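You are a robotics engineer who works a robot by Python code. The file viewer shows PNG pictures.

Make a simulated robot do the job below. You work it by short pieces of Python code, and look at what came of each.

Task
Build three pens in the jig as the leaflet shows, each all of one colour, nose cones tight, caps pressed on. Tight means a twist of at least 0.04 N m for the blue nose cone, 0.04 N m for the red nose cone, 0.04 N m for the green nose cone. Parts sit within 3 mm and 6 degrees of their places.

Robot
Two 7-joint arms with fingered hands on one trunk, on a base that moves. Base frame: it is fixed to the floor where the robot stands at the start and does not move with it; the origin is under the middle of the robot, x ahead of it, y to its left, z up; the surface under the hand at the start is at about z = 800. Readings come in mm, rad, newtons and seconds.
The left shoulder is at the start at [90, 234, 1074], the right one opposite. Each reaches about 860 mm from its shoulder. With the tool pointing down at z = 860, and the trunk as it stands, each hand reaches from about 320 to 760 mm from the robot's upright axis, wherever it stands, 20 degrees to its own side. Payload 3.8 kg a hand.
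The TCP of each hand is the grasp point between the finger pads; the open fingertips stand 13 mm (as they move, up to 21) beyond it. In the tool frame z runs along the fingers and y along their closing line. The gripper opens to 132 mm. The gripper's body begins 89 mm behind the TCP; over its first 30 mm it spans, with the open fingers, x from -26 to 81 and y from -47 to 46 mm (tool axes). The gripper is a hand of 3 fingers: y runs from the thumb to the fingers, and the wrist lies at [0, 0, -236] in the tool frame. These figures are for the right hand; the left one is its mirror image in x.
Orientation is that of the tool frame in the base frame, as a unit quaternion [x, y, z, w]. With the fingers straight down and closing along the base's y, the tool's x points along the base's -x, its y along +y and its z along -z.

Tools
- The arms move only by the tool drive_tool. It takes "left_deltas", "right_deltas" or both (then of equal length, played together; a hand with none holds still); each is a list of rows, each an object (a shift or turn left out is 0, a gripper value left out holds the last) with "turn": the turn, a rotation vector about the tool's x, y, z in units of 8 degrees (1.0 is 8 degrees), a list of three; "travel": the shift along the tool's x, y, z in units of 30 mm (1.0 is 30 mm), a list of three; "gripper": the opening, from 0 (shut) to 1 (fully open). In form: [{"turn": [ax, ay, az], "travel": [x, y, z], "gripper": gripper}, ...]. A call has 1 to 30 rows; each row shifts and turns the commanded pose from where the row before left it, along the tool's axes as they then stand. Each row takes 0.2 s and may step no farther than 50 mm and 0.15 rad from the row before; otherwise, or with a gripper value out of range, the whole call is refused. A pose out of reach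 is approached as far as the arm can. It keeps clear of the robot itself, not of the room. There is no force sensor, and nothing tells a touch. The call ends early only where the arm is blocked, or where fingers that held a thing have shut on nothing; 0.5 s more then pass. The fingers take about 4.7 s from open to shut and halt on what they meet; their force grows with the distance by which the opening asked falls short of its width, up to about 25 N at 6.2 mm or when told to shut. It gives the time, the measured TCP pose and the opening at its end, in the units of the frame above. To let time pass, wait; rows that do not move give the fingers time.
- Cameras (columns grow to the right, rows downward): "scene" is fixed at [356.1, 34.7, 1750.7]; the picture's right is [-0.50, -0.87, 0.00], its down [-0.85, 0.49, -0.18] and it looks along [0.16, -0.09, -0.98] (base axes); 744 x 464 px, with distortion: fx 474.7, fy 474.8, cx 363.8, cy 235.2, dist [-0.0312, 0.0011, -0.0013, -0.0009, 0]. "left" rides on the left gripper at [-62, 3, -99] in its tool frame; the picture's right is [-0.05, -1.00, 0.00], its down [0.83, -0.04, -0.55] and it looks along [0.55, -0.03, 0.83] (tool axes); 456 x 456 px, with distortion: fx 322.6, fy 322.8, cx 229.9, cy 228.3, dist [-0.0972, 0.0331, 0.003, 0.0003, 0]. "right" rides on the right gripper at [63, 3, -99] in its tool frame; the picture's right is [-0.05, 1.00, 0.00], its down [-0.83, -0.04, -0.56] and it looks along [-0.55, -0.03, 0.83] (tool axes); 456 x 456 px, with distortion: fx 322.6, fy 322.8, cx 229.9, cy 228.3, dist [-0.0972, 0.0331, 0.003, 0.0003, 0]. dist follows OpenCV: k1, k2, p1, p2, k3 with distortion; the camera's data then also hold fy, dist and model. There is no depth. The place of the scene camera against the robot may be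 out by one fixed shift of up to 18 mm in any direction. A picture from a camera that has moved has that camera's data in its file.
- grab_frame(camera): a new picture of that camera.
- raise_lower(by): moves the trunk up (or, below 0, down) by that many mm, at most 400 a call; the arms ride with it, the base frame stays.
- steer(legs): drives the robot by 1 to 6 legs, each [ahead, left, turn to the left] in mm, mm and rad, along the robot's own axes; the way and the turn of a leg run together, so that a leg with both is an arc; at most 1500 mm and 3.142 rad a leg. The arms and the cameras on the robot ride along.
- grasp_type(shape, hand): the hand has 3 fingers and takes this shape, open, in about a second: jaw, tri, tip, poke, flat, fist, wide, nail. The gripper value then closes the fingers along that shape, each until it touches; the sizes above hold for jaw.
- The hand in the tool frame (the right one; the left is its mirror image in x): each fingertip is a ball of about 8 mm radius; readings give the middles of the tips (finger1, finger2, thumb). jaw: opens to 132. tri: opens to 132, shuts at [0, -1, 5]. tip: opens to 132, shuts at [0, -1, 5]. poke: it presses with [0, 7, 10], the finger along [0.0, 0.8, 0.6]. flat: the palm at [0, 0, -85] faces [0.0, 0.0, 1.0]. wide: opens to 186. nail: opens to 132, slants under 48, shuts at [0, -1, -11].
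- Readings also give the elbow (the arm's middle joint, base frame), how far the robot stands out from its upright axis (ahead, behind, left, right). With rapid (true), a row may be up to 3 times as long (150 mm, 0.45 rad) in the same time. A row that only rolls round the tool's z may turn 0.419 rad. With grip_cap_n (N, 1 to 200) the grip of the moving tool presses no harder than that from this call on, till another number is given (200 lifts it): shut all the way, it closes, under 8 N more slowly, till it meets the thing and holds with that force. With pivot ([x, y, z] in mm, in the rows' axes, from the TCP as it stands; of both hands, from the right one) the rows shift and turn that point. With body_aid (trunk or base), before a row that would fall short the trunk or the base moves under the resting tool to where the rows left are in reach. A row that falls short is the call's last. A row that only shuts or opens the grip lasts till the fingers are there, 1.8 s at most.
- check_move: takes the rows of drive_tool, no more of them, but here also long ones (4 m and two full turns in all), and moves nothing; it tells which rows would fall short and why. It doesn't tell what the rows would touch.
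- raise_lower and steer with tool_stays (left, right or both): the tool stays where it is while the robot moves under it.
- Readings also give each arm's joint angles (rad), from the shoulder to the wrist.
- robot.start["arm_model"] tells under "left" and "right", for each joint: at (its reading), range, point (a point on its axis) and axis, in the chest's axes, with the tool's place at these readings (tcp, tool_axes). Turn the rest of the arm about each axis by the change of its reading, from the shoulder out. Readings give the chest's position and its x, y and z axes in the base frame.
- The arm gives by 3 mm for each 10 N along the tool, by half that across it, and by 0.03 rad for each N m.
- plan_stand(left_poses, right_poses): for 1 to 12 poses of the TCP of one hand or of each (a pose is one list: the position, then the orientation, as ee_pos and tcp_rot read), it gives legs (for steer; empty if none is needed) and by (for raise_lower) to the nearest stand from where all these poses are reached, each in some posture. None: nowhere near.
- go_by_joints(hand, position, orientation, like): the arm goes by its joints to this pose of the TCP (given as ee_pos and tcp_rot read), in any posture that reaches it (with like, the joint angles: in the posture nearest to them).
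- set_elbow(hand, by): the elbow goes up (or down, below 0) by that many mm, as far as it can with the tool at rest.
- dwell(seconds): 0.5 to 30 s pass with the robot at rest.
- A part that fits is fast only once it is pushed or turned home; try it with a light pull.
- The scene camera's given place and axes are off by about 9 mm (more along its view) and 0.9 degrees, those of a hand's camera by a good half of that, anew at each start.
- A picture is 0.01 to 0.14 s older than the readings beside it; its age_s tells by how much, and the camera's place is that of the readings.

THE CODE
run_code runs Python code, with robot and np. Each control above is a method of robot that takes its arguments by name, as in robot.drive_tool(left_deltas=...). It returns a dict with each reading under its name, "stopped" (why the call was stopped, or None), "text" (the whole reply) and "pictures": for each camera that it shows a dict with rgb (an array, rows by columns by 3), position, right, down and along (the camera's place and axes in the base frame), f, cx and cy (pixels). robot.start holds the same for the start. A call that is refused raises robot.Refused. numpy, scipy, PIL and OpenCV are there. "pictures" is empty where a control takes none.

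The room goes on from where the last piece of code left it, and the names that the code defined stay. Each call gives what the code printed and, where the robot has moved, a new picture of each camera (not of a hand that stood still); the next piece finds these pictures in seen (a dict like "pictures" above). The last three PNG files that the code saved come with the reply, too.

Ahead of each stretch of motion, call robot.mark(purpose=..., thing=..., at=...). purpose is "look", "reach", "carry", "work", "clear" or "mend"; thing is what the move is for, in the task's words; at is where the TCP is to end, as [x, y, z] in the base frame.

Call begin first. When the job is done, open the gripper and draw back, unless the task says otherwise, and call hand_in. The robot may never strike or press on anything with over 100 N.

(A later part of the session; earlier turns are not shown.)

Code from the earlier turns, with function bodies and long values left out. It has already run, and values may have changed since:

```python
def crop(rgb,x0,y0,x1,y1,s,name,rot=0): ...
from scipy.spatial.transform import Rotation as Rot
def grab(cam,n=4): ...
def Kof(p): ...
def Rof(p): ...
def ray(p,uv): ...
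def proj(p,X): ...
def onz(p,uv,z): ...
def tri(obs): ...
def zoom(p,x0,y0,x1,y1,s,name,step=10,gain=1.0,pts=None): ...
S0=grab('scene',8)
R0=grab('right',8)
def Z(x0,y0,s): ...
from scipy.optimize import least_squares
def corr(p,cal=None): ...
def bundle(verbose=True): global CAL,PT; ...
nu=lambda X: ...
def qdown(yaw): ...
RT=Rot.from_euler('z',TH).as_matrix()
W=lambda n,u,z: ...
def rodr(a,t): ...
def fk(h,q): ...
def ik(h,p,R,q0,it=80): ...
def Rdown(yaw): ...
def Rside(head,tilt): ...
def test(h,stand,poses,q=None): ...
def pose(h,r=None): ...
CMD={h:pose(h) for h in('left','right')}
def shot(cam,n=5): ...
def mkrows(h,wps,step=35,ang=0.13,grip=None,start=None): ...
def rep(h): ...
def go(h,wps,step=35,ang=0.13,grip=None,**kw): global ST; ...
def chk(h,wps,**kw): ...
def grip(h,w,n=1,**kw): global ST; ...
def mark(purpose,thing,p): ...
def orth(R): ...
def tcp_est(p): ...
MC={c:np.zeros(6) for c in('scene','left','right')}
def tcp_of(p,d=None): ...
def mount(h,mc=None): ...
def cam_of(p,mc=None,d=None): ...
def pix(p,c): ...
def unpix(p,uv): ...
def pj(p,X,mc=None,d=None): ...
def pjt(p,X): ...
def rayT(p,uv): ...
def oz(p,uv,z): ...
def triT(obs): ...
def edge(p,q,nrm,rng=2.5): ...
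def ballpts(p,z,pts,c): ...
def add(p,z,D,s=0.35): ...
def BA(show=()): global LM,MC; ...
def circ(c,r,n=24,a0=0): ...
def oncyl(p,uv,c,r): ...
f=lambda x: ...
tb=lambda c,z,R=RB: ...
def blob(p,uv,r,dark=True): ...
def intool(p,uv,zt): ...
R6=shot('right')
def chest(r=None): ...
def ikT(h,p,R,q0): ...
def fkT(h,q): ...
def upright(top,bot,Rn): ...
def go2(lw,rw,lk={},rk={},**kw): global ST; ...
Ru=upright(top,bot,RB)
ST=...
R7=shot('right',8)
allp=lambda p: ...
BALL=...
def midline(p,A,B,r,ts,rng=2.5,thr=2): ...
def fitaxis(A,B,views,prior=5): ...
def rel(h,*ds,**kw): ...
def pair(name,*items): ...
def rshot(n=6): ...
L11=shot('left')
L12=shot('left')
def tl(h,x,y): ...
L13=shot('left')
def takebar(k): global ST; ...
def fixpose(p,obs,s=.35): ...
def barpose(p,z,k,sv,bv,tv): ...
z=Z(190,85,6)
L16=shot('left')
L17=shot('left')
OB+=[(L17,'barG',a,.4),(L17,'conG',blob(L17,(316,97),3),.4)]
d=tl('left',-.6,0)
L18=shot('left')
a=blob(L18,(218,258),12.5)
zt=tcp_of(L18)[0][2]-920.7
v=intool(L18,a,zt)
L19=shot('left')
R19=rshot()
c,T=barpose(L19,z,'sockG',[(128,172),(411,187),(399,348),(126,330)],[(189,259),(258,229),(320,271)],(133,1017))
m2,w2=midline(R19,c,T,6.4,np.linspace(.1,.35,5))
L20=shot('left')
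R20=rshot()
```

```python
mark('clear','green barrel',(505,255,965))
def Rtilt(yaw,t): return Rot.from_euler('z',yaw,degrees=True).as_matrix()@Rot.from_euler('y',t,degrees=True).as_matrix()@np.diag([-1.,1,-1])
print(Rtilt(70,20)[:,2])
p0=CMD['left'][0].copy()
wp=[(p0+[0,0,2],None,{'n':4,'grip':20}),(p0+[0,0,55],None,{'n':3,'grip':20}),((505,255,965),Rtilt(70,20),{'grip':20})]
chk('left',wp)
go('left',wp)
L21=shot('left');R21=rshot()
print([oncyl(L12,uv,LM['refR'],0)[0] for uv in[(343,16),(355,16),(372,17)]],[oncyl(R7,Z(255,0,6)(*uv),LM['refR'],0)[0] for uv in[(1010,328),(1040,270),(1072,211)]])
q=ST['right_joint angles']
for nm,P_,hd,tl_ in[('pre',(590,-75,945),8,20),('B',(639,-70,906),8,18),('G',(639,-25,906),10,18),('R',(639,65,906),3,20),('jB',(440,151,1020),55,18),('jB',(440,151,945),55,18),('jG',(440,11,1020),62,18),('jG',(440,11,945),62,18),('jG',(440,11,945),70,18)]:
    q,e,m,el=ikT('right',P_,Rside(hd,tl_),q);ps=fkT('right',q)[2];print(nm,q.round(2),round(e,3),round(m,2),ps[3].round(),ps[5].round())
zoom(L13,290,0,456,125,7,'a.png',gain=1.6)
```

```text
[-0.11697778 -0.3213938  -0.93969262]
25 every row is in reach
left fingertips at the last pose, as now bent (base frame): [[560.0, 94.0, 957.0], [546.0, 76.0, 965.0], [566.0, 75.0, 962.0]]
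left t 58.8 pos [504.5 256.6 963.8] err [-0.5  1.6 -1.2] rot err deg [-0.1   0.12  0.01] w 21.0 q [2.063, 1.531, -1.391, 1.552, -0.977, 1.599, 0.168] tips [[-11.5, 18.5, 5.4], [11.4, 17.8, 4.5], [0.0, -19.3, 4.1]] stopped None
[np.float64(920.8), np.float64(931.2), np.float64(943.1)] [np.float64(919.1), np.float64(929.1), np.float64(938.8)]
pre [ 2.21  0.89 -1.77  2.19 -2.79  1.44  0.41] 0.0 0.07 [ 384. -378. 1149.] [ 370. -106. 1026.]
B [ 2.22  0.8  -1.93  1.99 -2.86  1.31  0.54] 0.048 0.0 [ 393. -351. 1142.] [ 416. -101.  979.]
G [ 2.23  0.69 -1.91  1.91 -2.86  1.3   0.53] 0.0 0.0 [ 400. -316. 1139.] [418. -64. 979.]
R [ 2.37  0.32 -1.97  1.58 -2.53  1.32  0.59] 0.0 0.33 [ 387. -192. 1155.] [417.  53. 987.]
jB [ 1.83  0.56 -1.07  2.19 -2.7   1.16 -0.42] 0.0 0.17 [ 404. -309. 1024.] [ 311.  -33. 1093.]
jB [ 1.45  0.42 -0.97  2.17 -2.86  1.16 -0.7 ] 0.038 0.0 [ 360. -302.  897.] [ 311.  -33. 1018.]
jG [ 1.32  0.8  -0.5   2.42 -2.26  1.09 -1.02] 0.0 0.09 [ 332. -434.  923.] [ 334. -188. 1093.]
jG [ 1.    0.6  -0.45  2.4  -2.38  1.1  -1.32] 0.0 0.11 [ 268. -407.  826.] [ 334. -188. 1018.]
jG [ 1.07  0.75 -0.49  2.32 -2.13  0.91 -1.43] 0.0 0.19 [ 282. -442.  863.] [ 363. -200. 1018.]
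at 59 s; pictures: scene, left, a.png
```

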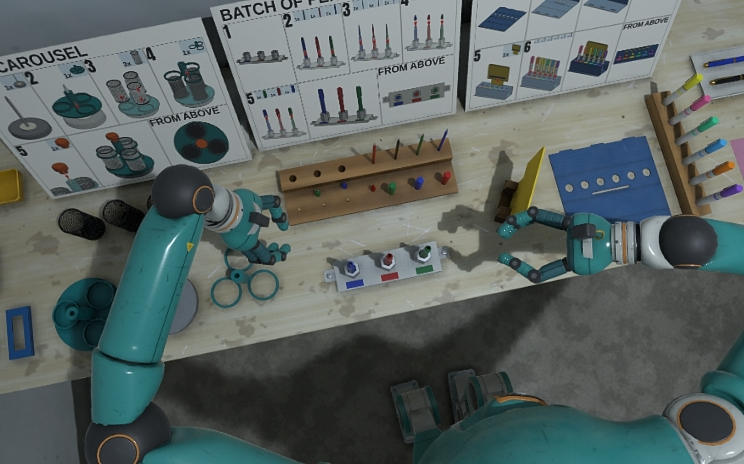

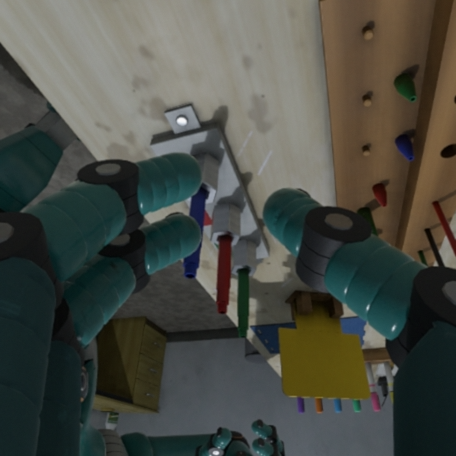

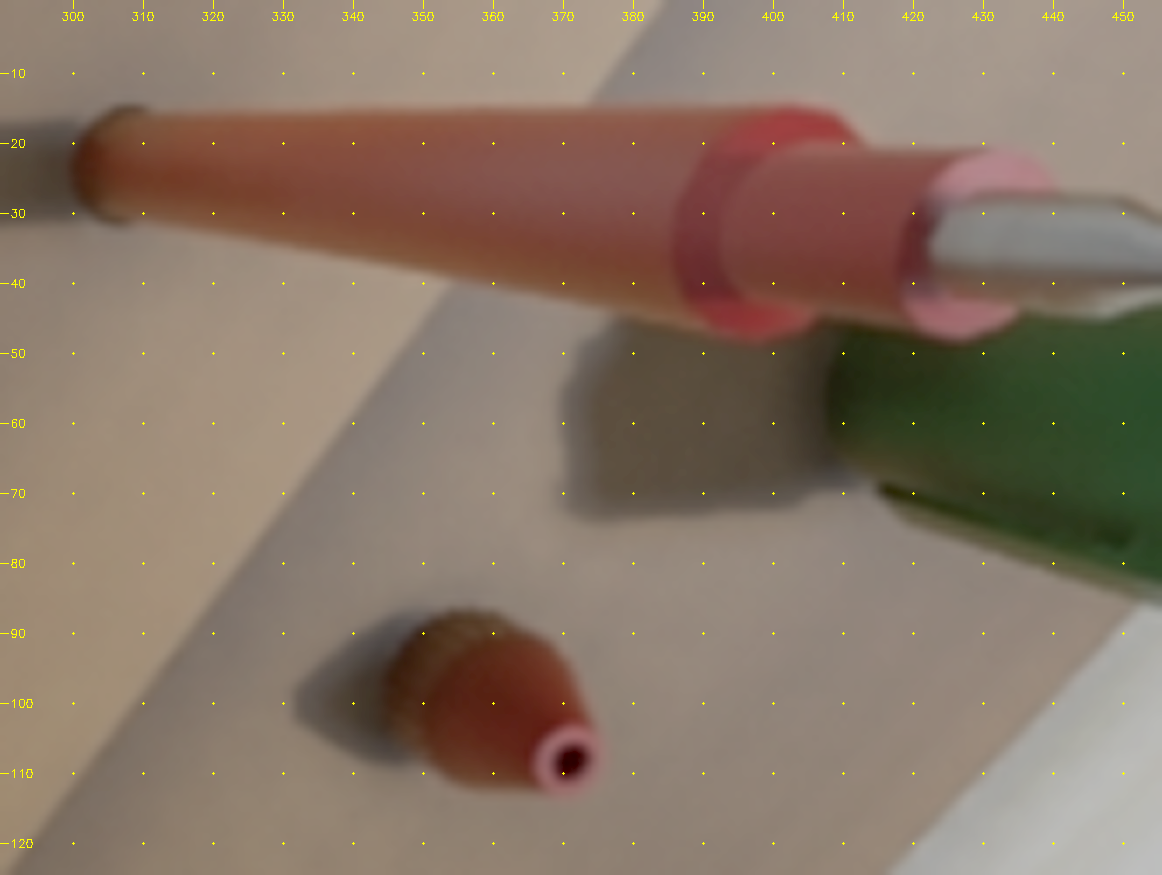

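```python
def ikfix(h,p,R,q0,j,v):
    cp,cR=chest();p=cR.T@(np.array(p,float)-cp);R=cR.T@R;q=np.array(q0,float);q[j]=v;ix=[i for i in range(7) if i!=j]
    for k in range(30):
        t,Rc_,ps,ax=fk(h,q);e=np.r_[(p-t)/300,Rot.from_matrix(R@Rc_.T).as_rotvec()]
        if np.linalg.norm(e)<1e-5:break
        J=np.vstack([np.cross(ax,t-ps).T/300,ax.T])[:,ix];dq=J.T@np.linalg.solve(J@J.T+1e-4*np.eye(6),e);q[ix]+=dq*min(1,.4/np.abs(dq).max())
    return q,np.linalg.norm(e)
for nm,P_,hd,tl_ in[('B',(639,-70,906),8,20),('G',(639,-25,906),8,20),('R',(639,65,906),3,20),('jB',(440,151,945),55,20),('jB',(440,151,945),40,20),('jR',(440,81,945),55,20),('jG',(440,11,945),62,20)]:
    q,e,m,el=ikT('right',P_,Rside(hd,tl_),[2,.7,-1.5,2,-2.6,1.2,0]);print(nm)
    for v in(1.4,1.7,2.0,2.3,2.5):
        qq,e=ikfix('right',P_,Rside(hd,tl_),q,0,v);print('   ',qq.round(2),round(e,3),fkT('right',qq)[2][3].round())
wp=[((500,-75,1000),Rside(40,28)),((590,-75,945),Rside(8,20)),((639,-70,906),None)]
chk('right',wp)
print(robot.check_move(right_deltas=mkrows('right',wp+[((639,-70,950),None),((440,151,1025),Rside(55,20)),((440,151,945),None)],step=100,ang=.4)[0])['text'])
```

```text
B
    [ 1.4   0.67 -0.9   1.98 -3.14  1.42 -0.37] 0.0 [ 351. -383.  913.]
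    [ 1.7   0.82 -1.28  1.99 -3.01  1.39 -0.02] 0.0 [ 380. -397. 1006.]
    [ 2.    0.85 -1.64  1.99 -2.91  1.34  0.28] 0.0 [ 392. -381. 1087.]
    [ 2.3   0.78 -2.01  1.98 -2.83  1.26  0.59] 0.0 [ 390. -341. 1163.]
    [ 2.5   0.65 -2.26  1.98 -2.79  1.18  0.84] 0.0 [ 378. -293. 1212.]
G
    [ 1.4   0.5  -0.87  1.88 -3.22  1.45 -0.44] 0.0 [ 353. -332.  893.]
    [ 1.7   0.67 -1.24  1.89 -3.03  1.44 -0.06] 0.0 [ 390. -354.  989.]
    [ 2.    0.72 -1.6   1.89 -2.89  1.39  0.25] 0.0 [ 403. -341. 1076.]
    [ 2.3   0.65 -1.96  1.89 -2.77  1.28  0.57] 0.0 [ 397. -301. 1157.]
    [ 2.5   0.54 -2.21  1.88 -2.69  1.18  0.81] 0.0 [ 380. -255. 1207.]
R
    [ 1.4   0.08 -0.75  1.57 -3.51  1.48 -0.56] 0.0 [ 329. -206.  867.]
    [ 1.7   0.31 -1.14  1.58 -3.15  1.56 -0.15] 0.0 [ 386. -243.  957.]
    [ 2.    0.39 -1.51  1.59 -2.85  1.51  0.2 ] 0.0 [ 405. -239. 1050.]
    [ 2.3   0.35 -1.88  1.58 -2.59  1.36  0.52] 0.0 [ 394. -205. 1136.]
    [ 2.5   0.25 -2.13  1.58 -2.43  1.22  0.73] 0.0 [ 368. -165. 1185.]
jB
    [ 1.4   0.36 -0.9   2.16 -2.85  1.22 -0.82] 0.0 [ 349. -289.  879.]
    [ 1.7   0.54 -1.18  2.18 -2.85  1.11 -0.41] 0.0 [ 393. -315.  977.]
    [ 2.    0.62 -1.47  2.18 -2.9   1.02 -0.04] 0.0 [ 407. -311. 1072.]
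    [ 2.3   0.61 -1.76  2.18 -2.99  0.96  0.34] 0.0 [ 397. -285. 1160.]
    [ 2.5   0.55 -1.95  2.18 -3.07  0.93  0.62] 0.0 [ 377. -255. 1213.]
jB
    [ 1.4   0.19 -0.96  2.15 -3.14  1.52 -0.68] 0.0 [ 336. -236.  867.]
    [ 1.7   0.36 -1.19  2.16 -3.01  1.49 -0.29] 0.0 [ 389. -258.  960.]
    [ 2.    0.44 -1.44  2.16 -2.9   1.43  0.05] 0.0 [ 407. -255. 1057.]
    [ 2.3   0.45 -1.69  2.16 -2.83  1.34  0.38] 0.0 [ 397. -233. 1149.]
    [ 2.5   0.41 -1.85  2.16 -2.8   1.26  0.6 ] 0.0 [ 374. -208. 1205.]
jR
    [ 1.4   0.63 -0.91  2.34 -2.76  1.14 -0.72] 0.0 [ 352. -373.  909.]
    [ 1.7   0.8  -1.21  2.35 -2.84  1.02 -0.34] 0.0 [ 382. -391. 1005.]
    [ 2.    0.86 -1.53  2.36 -2.96  0.95  0.01] 0.0 [ 391. -382. 1091.]
    [ 2.3   0.83 -1.84  2.35 -3.1   0.92  0.37] 0.0 [ 385. -353. 1170.]
    [ 2.5   0.75 -2.04  2.35 -3.21  0.92  0.64] 0.0 [ 372. -320. 1221.]
jG
    [ 1.4   1.03 -0.91  2.42 -2.54  0.77 -0.75] 0.0 [ 323. -479.  972.]
    [ 1.7   1.15 -1.26  2.43 -2.77  0.64 -0.38] 0.0 [ 336. -483. 1050.]
    [ 2.    1.18 -1.61  2.43 -3.05  0.59  0.01] 0.0 [ 342. -471. 1114.]
    [ 2.3   1.13 -1.96  2.43 -3.35  0.6   0.42] 0.0 [ 344. -444. 1176.]
    [ 2.5   1.05 -2.19  2.42 -3.56  0.66  0.72] 0.0 [ 342. -413. 1220.]
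12 every row is in reach
right fingertips at the last pose, as now bent (base frame): [[587.0, -293.0, 916.0], [579.0, -292.0, 893.0], [590.0, -252.0, 905.0]]
every row is in reach
right fingertips at the last pose, as now bent (base frame): [[484.0, -10.0, 954.0], [478.0, -14.0, 932.0], [456.0, 20.0, 944.0]]
at 59 s; pictures: scene
```

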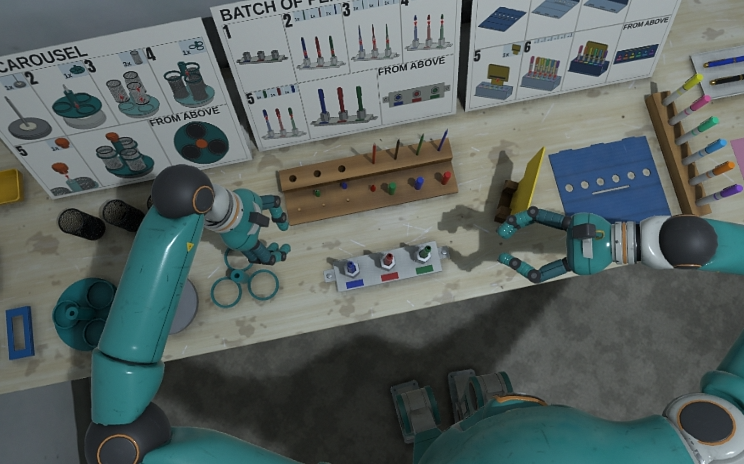

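```python
GP=np.array([0,-.5,4.5]);TL=22
Rr=Rside(8,TL);g=np.array([643,-69.6,904.5])-Rr@GP
mark('reach','blue refill',g)
wp=[((490,-72,1005),Rside(42,28)),((575,-76,945),Rside(12,23)),(g-22*np.array([.99,.139,0])+[0,0,4],Rr,{'n':3})]
chk('right',wp,step=25,ang=.11)
go('right',wp,step=25,ang=.11,grip=16)
print(RT.T@ST['right_elbow'])
R22=shot('right')
ax=lambda n,u,zs:[[n,u,z] for z in zs]
zoom(R22,100,90,340,400,4,'a.png',step=20,gain=1.4,pts=pj(R22,ax(643,-69.6,[832,860,890,919,929,938.5])+ax(643,-24.7,[832,860,890,919,929,938.5])))
```

```text
14 every row is in reach
right fingertips at the last pose, as now bent (base frame): [[566.0, -290.0, 919.0], [557.0, -288.0, 897.0], [568.0, -249.0, 909.0]]
right t 62.1 pos [617.4 -73.5 909.5] err [ 0.2  0.3 -0.7] rot err deg [-0.12  0.08  0.04] w 15.9 q [2.023, 0.88, -1.625, 2.072, -2.854, 1.386, 0.267] tips [[12.3, 17.0, 4.5], [-11.6, 16.2, 5.2], [0.3, -17.6, 3.7]] stopped None
[ 388.86500599 -388.43359422 1093.4       ]
at 62 s; pictures: scene, right, a.png
```

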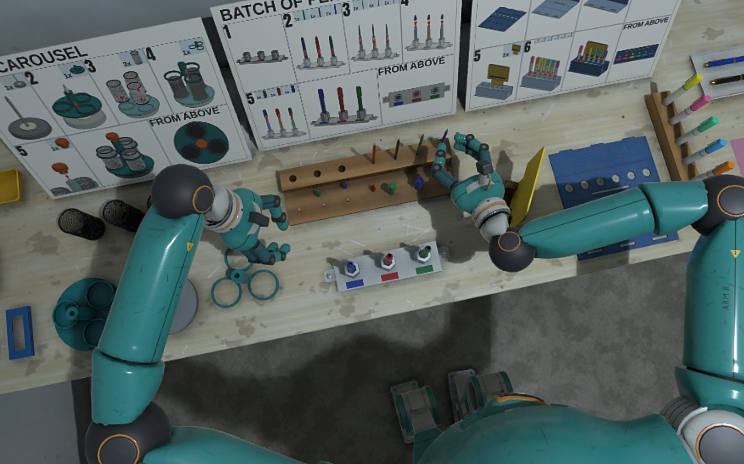

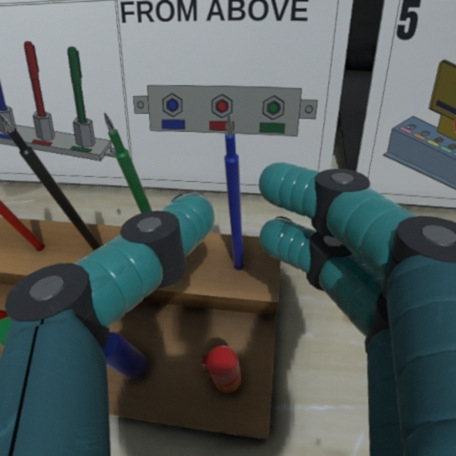

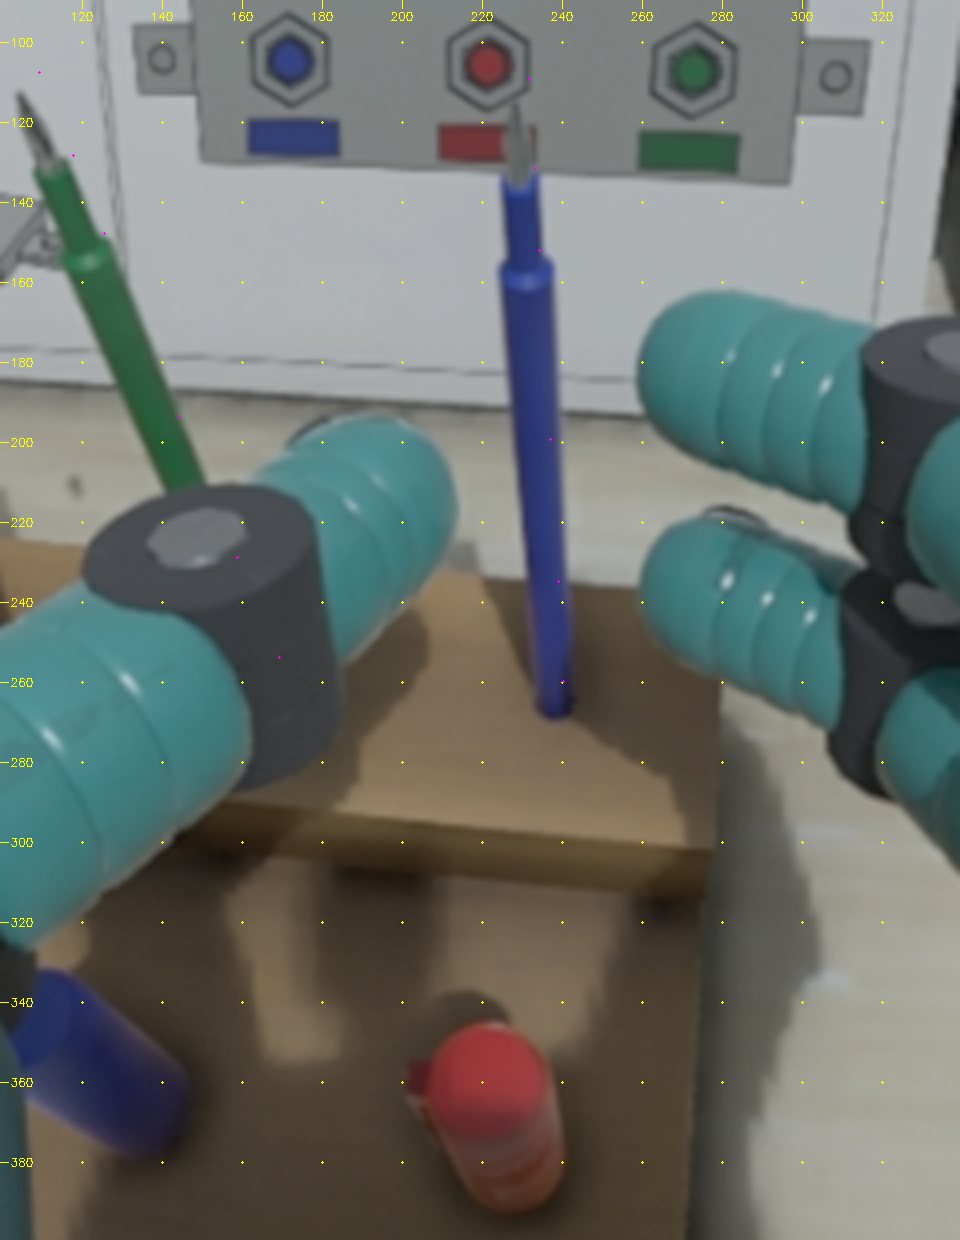

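```python
R22=shot('right',10)
z=Z(100,90,4)
add(R22,z,{'refB':(515,104),'refG':(19,92),'rbB':(555,703),'capR':(488,1081)},.45)
OB+=[(R22,'rbR',np.array([40.5,246.0]),.8)]
OB=[o for o in OB if not(o[1][:3]=='ref' and (o[0] is S0 or o[0] is R0))]+[(p,k,uv,1.5) for p,k,uv,s in OB if k[:3]=='ref' and (p is S0 or p is R0)]
OB+=[(L12,'refR',np.array([372.,17.]),3),(L13,'rbR',Z(290,0,7)(128,165),.6),(R6,'refG',Z(330,230,6)(502,738),.6),(R6,'capR',Z(330,230,6)(245,321),.5),(R6,'capB',Z(330,230,6)(456,313),.5)]
add(L11,Z(180,90,5),{'sockB':[(148,110),(374,122),(366,248),(146,234)]})
add(L16,Z(180,90,5),{'sockR':[(149,107),(377,118),(369,246),(147,231)]})
BA(('con','soc','cap','ref','rbB','rbG','rbR'))
zoom(R22,130,80,325,140,7,'a.png',gain=1.3)
zoom(R22,0,30,115,165,8,'b.png',gain=1.3)
zoom(L21,160,90,290,350,5,'c.png',gain=1.5,pts=allp(L21))
```

```text
rms 0.6 max 3.4 rad 8.07
scene [ 7.7705  1.6155 -7.3873  0.0017  0.002   0.0105] [4.7464 4.2831 1.763  0.005  0.0048 0.0019]
left [ 6.3803 -0.7835  9.8001 -0.0058 -0.0056  0.0031] [0.3217 0.2161 0.4247 0.0017 0.0017 0.0014]
right [-0.0375 -2.3847 -0.2388  0.0038 -0.0075  0.0019] [0.3673 0.2006 0.5261 0.0015 0.0014 0.0017]
pose d [[0.0, 0.0, -0.0], [0.3, -0.4, -0.1], [-0.5, 0.4, 0.1], [-0.5, 0.4, 0.1], [-0.8, -0.8, 0.0], [0.0, 0.9, 0.1], [0.5, -0.3, -0.1], [-0.5, -0.1, 0.2], [-0.3, 0.1, 0.1], [-0.2, -0.2, 0.1], [1.0, 0.2, -0.8], [0.1, 0.2, -0.2], [-0.7, 0.5, 0.3], [1.0, -0.4, 0.3], [-0.0, 0.3, 0.1], [0.5, -0.1, -0.1], [0.1, -0.6, -0.2]]
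capB [581.  -14.4 857.2]; capG [581.7  40.9 856.4]; capR [580.3 -69.1 856.8]; conB [612.4 132.  833.4]; conG [607.4 188.  833.1]; conR [595.1  76.3 833. ]; rbB [640.9 -69.2 831.5]; rbG [641.7 -25.1 831.9]; rbR [642.5  65.4 831.4]; refB [641.3 -69.1 938.1]; refG [640.4 -24.9 939.2]; refK [642.2  19.8 936.8]; refR [642.5  65.1 938.5]; sockB [439.9 151.1 845.2]; sockG [439.6  11.1 845.5]; sockR [439.7  81.1 845.3]
at 62 s; pictures: a.png, b.png, c.png
```

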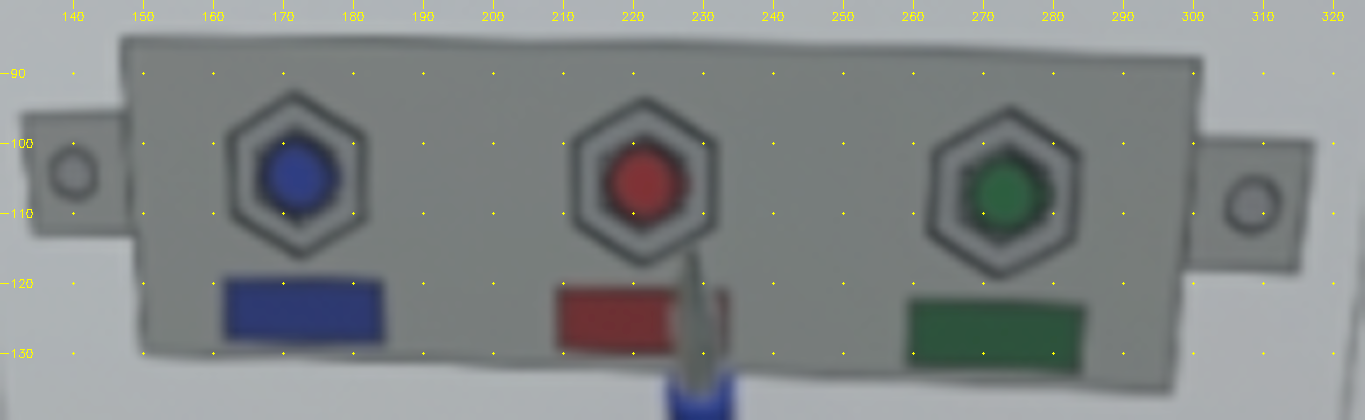

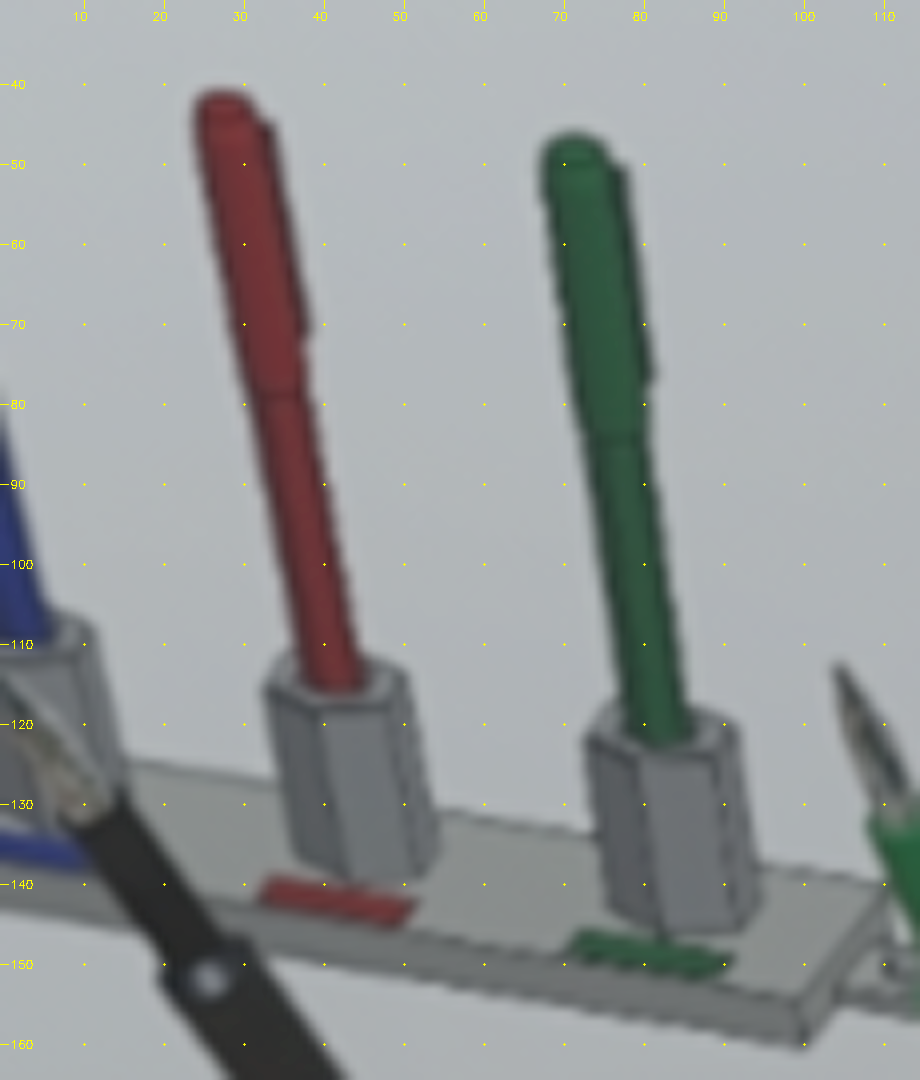

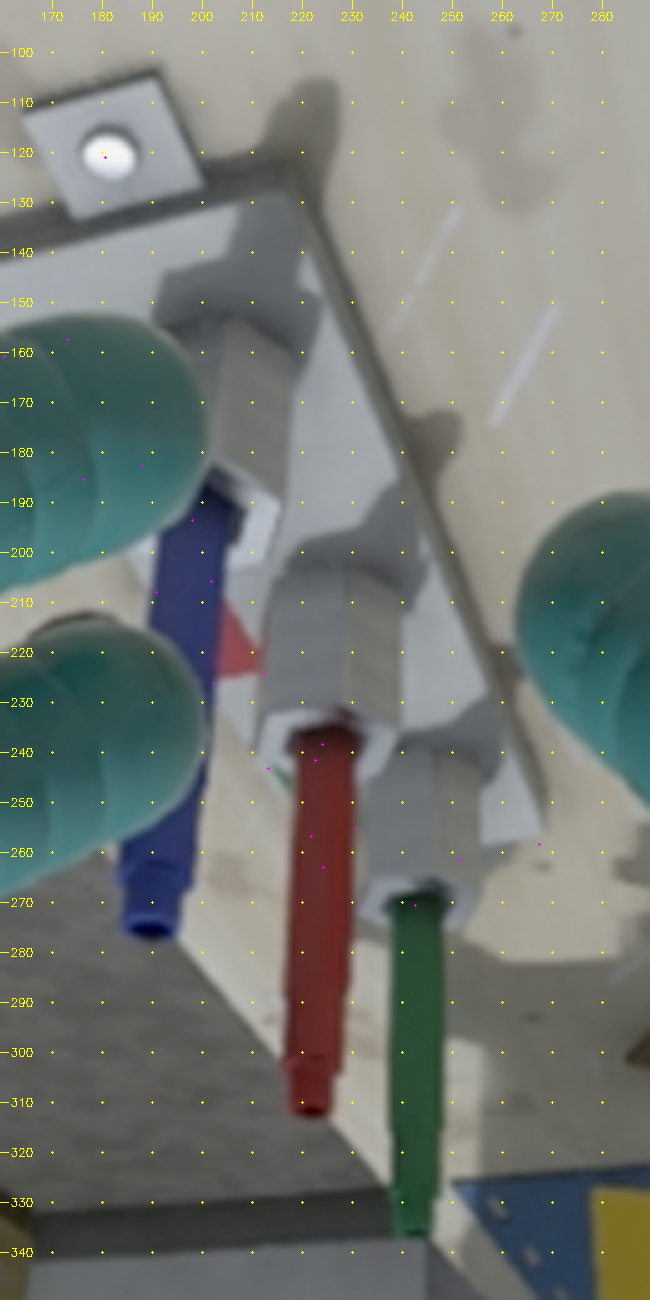

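```python
import inspect
def PRI(X):
    r=[];a=X['barG'];b=X['refB'];d=(b-a)[:2];d/=np.linalg.norm(d);nn=np.array([-d[1],d[0]])
    for k in('barB','barR','refR','refK','refG'): r.append((X[k]-a)[:2]@nn/.25)
    for k1,k2,L_ in(('barG','barB',50),('barB','barR',50),('refR','refK',45),('refK','refG',45),('refG','refB',45),('sockB','sockR',70),('sockR','sockG',70),('peg1','peg2',50),('peg2','peg3',50)):
        r+=[(np.linalg.norm(X[k1]-X[k2])-L_)/.15,(X[k1][2]-X[k2][2])/.15]
    for c in 'RKGB':
        r+=list((X['rb'+c]-X['ref'+c])[:2]/.25)
        if 's2'+c in X: r+=list((X['s2'+c]-X['ref'+c])[:2]/.1)+[((X['s2'+c]-X['ref'+c])[2]-(X['s2B']-X['refB'])[2])/.1]
    return np.array(r)
def BA(show=()):
    global MC,LM
    names=sorted({k for p,k,uv,s in OB if k in LM or len({id(o[0]) for o in OB if o[1]==k})>1})
    X0=[LM[n] if n in LM else triT([(p,uv) for p,k,uv,s in OB if k==n])[0] for n in names]
    cams=['scene','left','right'];sg={'scene':[10]*3+[.01]*3,'left':[4]*3+[.006]*3,'right':[4]*3+[.006]*3}
    G={}
    for p,k,uv,s in OB:
        if k in names: g=G.setdefault(id(p),[p,[],[],[]]);g[1].append(names.index(k));g[2].append(uv);g[3].append(s)
    G=list(G.values());nG=len(G)
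    def f(x):
        mc={c:x[6*i:6*i+6] for i,c in enumerate(cams)};rad=x[18];D=x[19:19+6*nG].reshape(-1,6);X=x[19+6*nG:].reshape(-1,3)
        r=[mc[c]/sg[c] for c in cams]+[(D/([.7]*3+[.0018]*3)).ravel(),[(rad-8)/.3],PRI(dict(zip(names,X)))]
        for (p,ix,uv,s),d in zip(G,D): r.append(((pj(p,X[ix],mc,d)-np.array(uv))/np.array(s)[:,None]).ravel())
        for h,dirs,c in BALL:
            o,R=mount(h,mc);r.append((np.linalg.norm(np.cross(dirs@R.T,np.array(c)-o),axis=1)-rad)/.25)
        return np.concatenate(r)
    s=least_squares(f,np.concatenate([MC[c] for c in cams]+[[8]]+[g[0].get('d',np.zeros(6)) for g in G]+X0),loss='soft_l1',f_scale=2,x_scale='jac',max_nfev=15)
    x=s.x;MC={c:x[6*i:6*i+6] for i,c in enumerate(cams)}
    for g,d in zip(G,x[19:19+6*nG].reshape(-1,6)): g[0]['d']=d
    LM=dict(zip(names,x[19+6*nG:].reshape(-1,3)))
    print('rms',np.sqrt(np.mean(s.fun**2)).round(2),'max',np.abs(s.fun).max().round(1),'rad',x[18].round(2));
    for i,c in enumerate(cams): print(c,MC[c].round(4))
    print('pose d',[g[0]['d'][:3].round(1).tolist() for g in G])
    print('; '.join('%s %s'%(n,LM[n].round(1)) for n in names if show=='all' or n[:3] in show))
add(R22,Z(100,90,4),{'s2B':(526,273),'s2G':(86,257)});add(R22,Z(0,30,8),{'s2K':(203,968)},.6)
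add(R7,Z(255,0,6),{'s2R':(1010,328)},.6);add(L13,Z(290,0,7),{'s2R':(775,224)},.8)
for c in 'RKGB': LM['s2'+c]=LM['ref'+c]-[0,0,19.5]
z=Z(160,90,5)
add(L21,z,{'boltL':(109,154),'topB':(150,929),'topR':(310,1112),'topG':(411,1233),'sockR':(326,741),'sockG':(417,903)},.45)
zoom(R21,175,30,265,230,6,'a.png',gain=1.6)
OB+=[(R7,'topB',Z(165,20,6)(677-506,134),.4),(R7,'topR',Z(175,20,5)(698-506,337),.4),(R7,'topG',blob(R21,(237.5,146),4.5),.4)]
BA(('con','soc','cap','ref','rbB','rbG','rbR','top','s2B','bar'))
t,R=tcp_of(R22);print(t-CMD['right'][0])
```

```text
rms 0.57 max 3.5 rad 8.06
scene [ 7.6695  2.0731 -7.2341  0.0019  0.0023  0.01  ]
left [ 6.3644 -0.8106  9.7056 -0.0055 -0.0059  0.0029]
right [-0.077  -2.3724 -0.095   0.0034 -0.0075  0.0015]
pose d [[-0.0, 0.0, -0.0], [0.2, -0.5, -0.1], [-0.5, 0.4, 0.1], [-0.5, 0.3, -0.1], [-0.8, -0.8, -0.1], [0.1, 1.0, 0.2], [0.6, -0.3, -0.0], [-0.5, -0.1, 0.2], [-0.3, 0.2, -0.1], [-0.2, -0.2, 0.1], [0.9, 0.2, -1.1], [0.1, 0.2, -0.4], [-0.5, 0.8, 0.6], [1.5, -0.8, 0.3], [-0.0, 0.2, 0.0], [0.6, -0.1, -0.1], [0.2, -0.6, -0.2], [-0.4, 0.1, 0.4]]
barB [643.1 180.3 920.6]; barG [643.3 230.3 920.6]; barR [642.8 130.4 920.7]; capB [581.1 -14.3 856.9]; capG [581.7  40.9 856.3]; capR [580.9 -69.4 856.2]; conB [612.4 132.  833.1]; conG [607.4 188.1 832.8]; conR [595.1  76.2 832.8]; rbB [641.7 -69.5 830.9]; rbG [641.9 -24.7 831.5]; rbR [642.5  65.3 831.2]; refB [641.7 -69.5 938.2]; refG [641.9 -24.6 938.2]; refK [642.1  20.4 938.2]; refR [642.5  65.4 938.2]; s2B [641.7 -69.5 918.6]; sockB [440.  151.1 845.1]; sockG [439.7  11.1 845.2]; sockR [439.8  81.1 845.2]; topB [439.6 151.7 923.2]; topG [438.7  11.2 923.4]; topR [439.6  80.8 923.2]
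[ 1.2393338  -0.86420822 -0.13584882]
at 62 s; pictures: a.png
```

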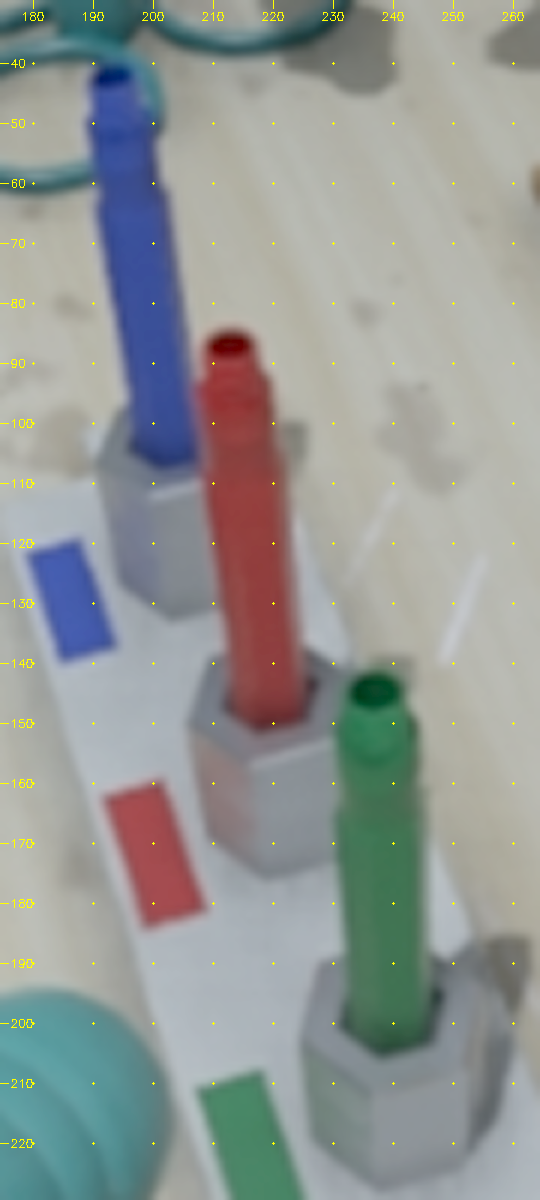

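```python
ER=np.array([1.0,-.7,-.1])
g=np.array([*LM['refB'][:2],904])-Rr@GP
go('right',[(g-ER,Rr,{'n':3})])
R23=shot('right',8)
def rodpts(c): return np.array([LM['ref'+c],LM['ref'+c]-[0,0,9.6],LM['s2'+c],LM['rb'+c]])
zoom(R23,200,115,280,315,6,'a.png',gain=1.5,pts=pj(R23,rodpts('B')))
```

```text
right t 63.2 pos [636.8 -70.1 906.3] err [ 0.2 -0.2  0.5] rot err deg [-0.19  0.07  0.14] w 15.9 q [2.012, 0.86, -1.62, 1.993, -2.855, 1.33, 0.244] tips [[12.3, 17.0, 4.5], [-11.6, 16.2, 5.2], [0.3, -17.6, 3.7]] stopped None
at 63 s; pictures: scene, right, a.png
```

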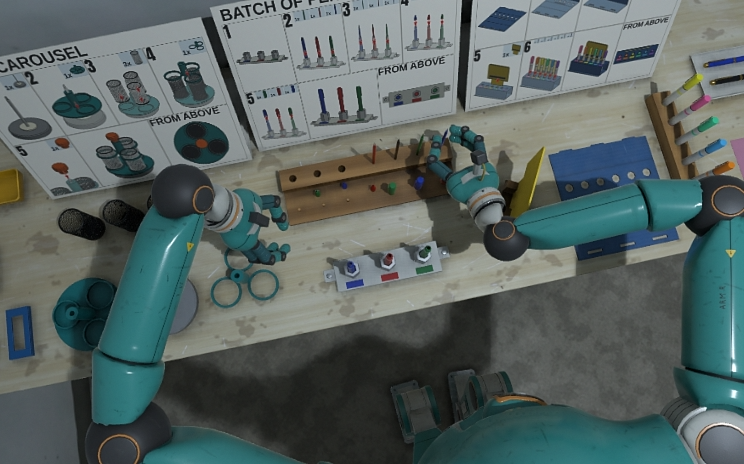

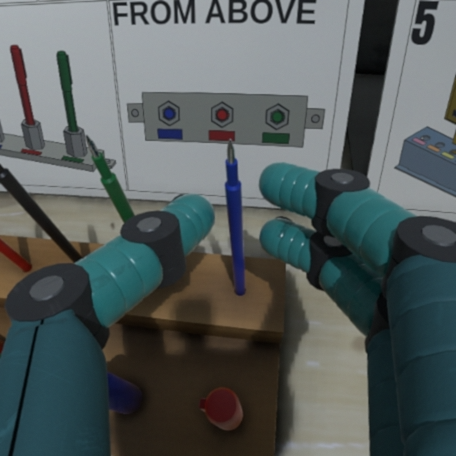

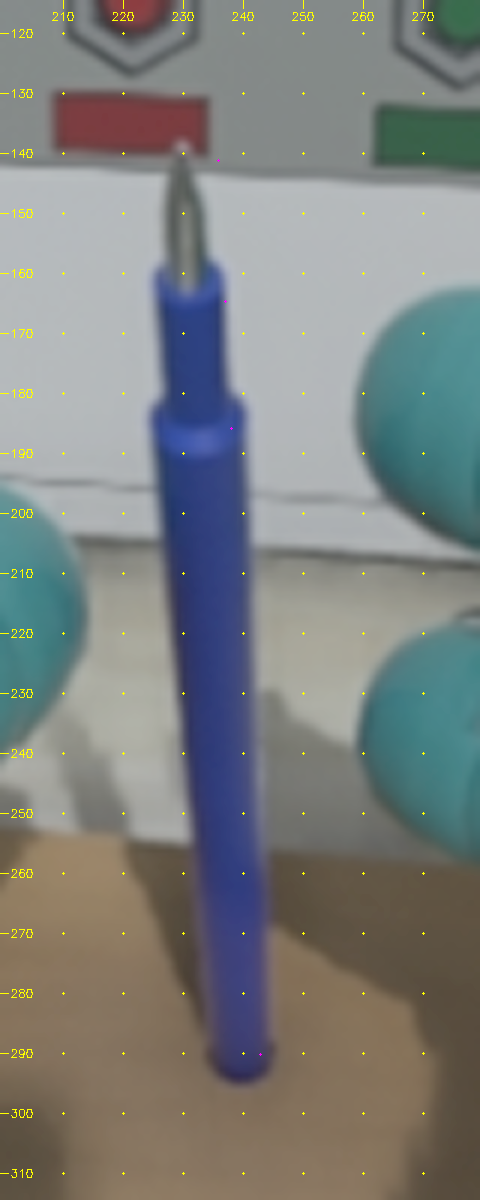

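```python
z=Z(200,115,6)
def rodintool(p,c,z,tip,s2,rb):
    fixpose(p,[('ref'+c,z(*tip)),('s2'+c,z(*s2)),('rb'+c,z(*rb))],.4);t,R=tcp_of(p)
    a=R.T@(LM['ref'+c]-t);b=R.T@(LM['rb'+c]-t);X=a+(b-a)*a[0]/(a[0]-b[0]);print('cross',X.round(2),'z',(t+R@X)[2].round(1),'err',(t-CMD['right'][0]).round(1));return X
X=rodintool(R23,'B',z,(181,142),(199,419),(240,1057))
```

```text
pose fix [ 0.7  -1.65 -1.43] res px 0.45
cross [ 0.   -1.33  5.47] z 902.5 err [ 0.2 -1.6 -1.3]
at 63 s; pictures: none, as the robot has not moved
```

```python
rel('right',(1.2,.9,0,1),grip=8,grip_cap_n=8)
grip('right',0,1,grip_cap_n=8)
R24=shot('right',8)
zoom(R24,190,115,290,315,6,'a.png',gain=1.5)
```

```text
right t 63.9 pos [637.5 -69.8 906.2] err [-0.4 -0.8  0.4] rot err deg [-0.19  0.07  0.14] w 11.2 q [2.012, 0.857, -1.618, 1.988, -2.854, 1.326, 0.243] tips [[11.4, 14.8, 5.2], [-12.0, 13.9, 4.7], [-0.3, -12.7, 3.8]] stopped None
right t 65.1 pos [637.1 -69.8 906.2] err [-0.7 -0.8  0.4] rot err deg [-0.12  0.18  0.2 ] w 0.7 q [2.012, 0.857, -1.62, 1.988, -2.854, 1.326, 0.243] tips [[12.1, 8.8, 4.6], [-12.6, 8.2, 5.1], [-0.4, -8.1, 3.8]] stopped None
at 65 s; pictures: scene, right, a.png
```

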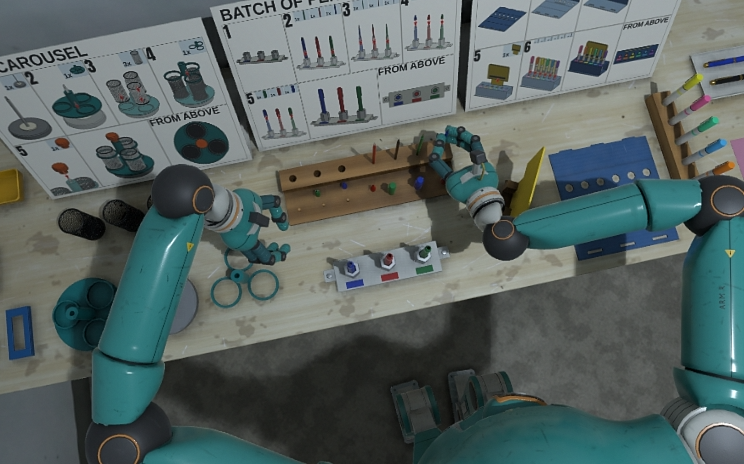

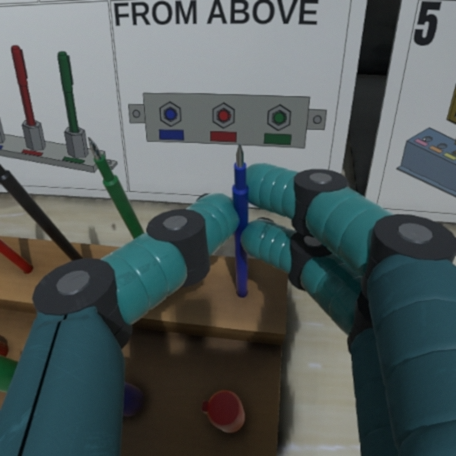

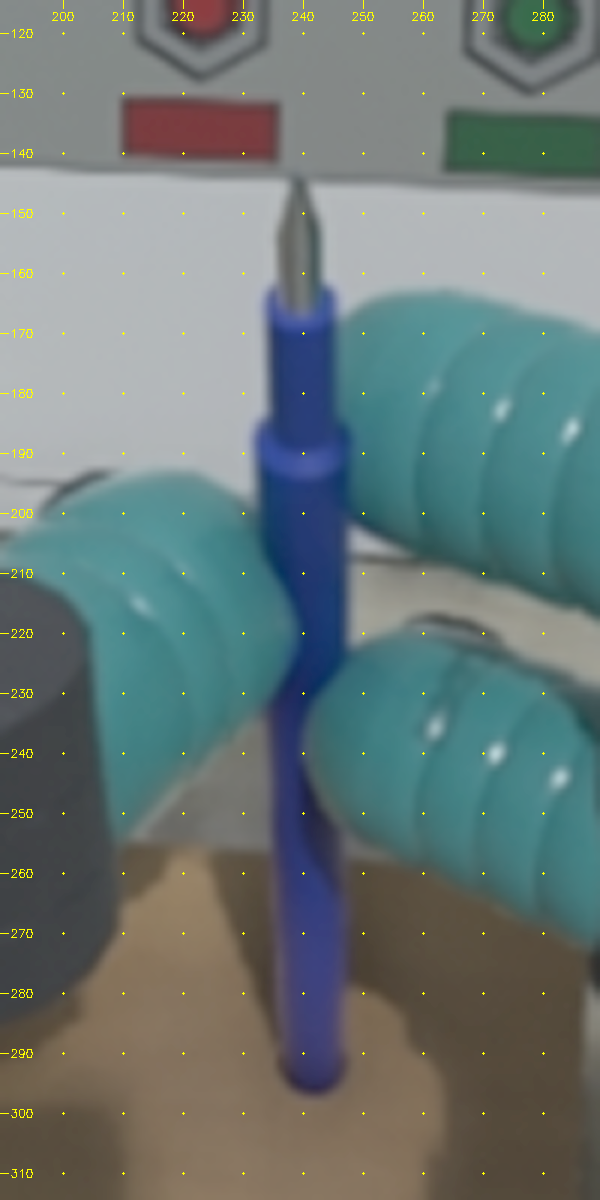

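```python
mark('carry','blue refill',(437,148,945))
rel('right',(0,-.5,8,2),(0,0,20,3),(0,0,22,2))
R25=shot('right',8)
zoom(R25,190,115,290,335,6,'a.png',gain=1.5)
```

```text
right t 67.0 pos [638.7 -68.5 954.8] err [ 0.9  1.  -1. ] rot err deg [-0.12  0.18  0.2 ] w 0.0 q [2.086, 0.895, -1.573, 2.011, -2.742, 1.326, 0.183] tips [[12.3, 6.2, 3.9], [-12.6, 4.6, 4.3], [0.3, -3.4, 1.6]] stopped None
at 68 s; pictures: scene, right, a.png
```

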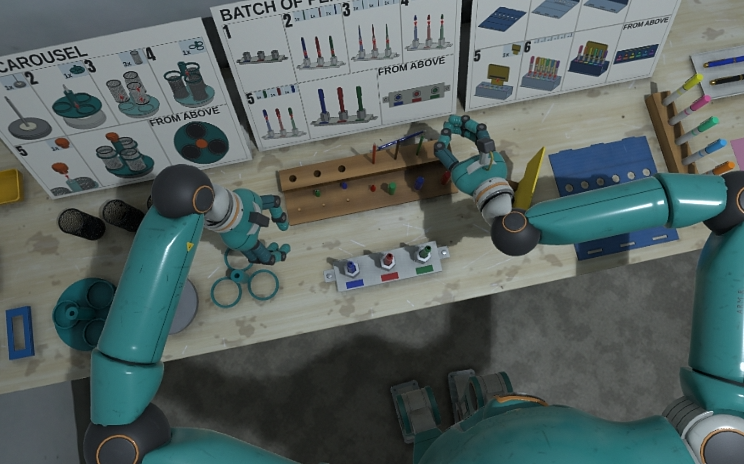

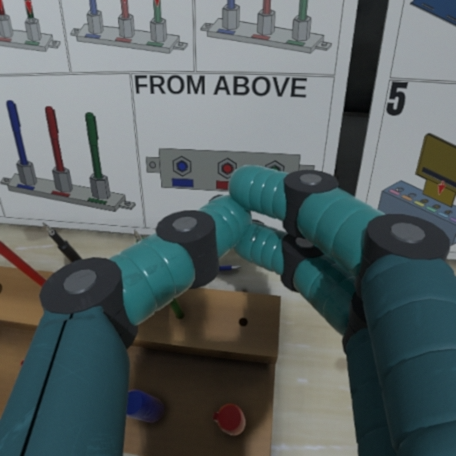

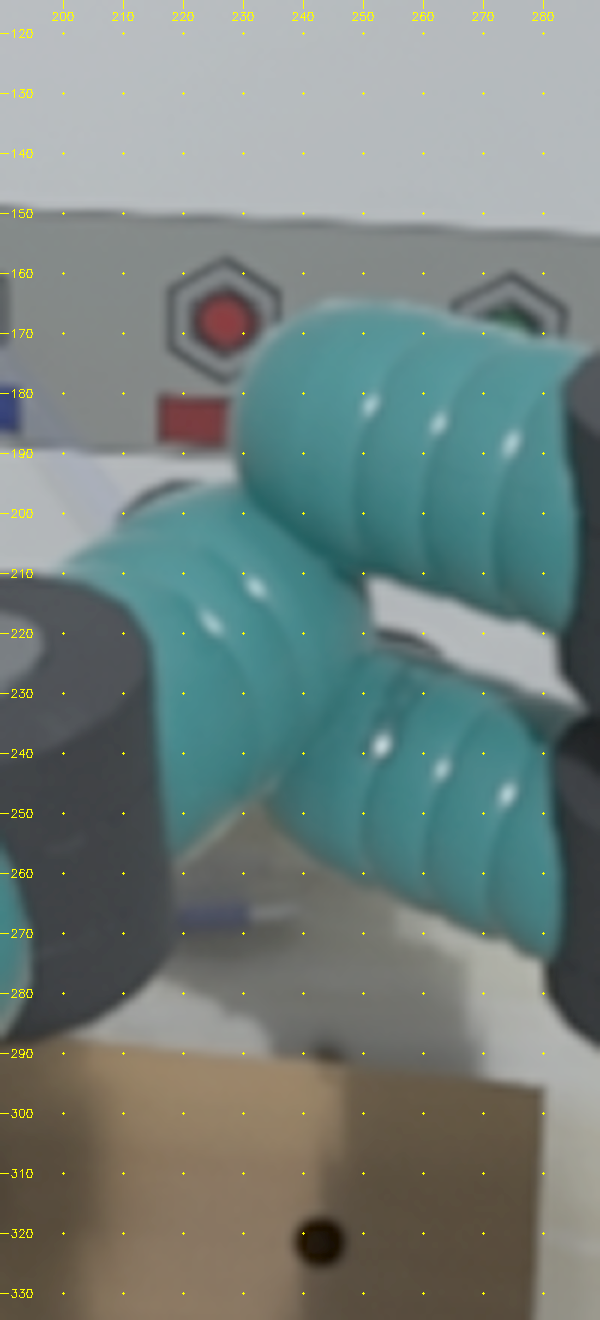

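```python
import time
time.sleep(2)
S26=shot('scene',8);R26=shot('right',8);L26=shot('left',8)
zoom(S26,340,105,480,205,9,'a.png',gain=1.3)
zoom(R26,0,200,320,456,4,'b.png',gain=1.5,step=20)
zoom(L26,320,60,456,330,4,'c.png',gain=1.5,step=20)
```

```text
at 68 s; pictures: a.png, b.png, c.png
```

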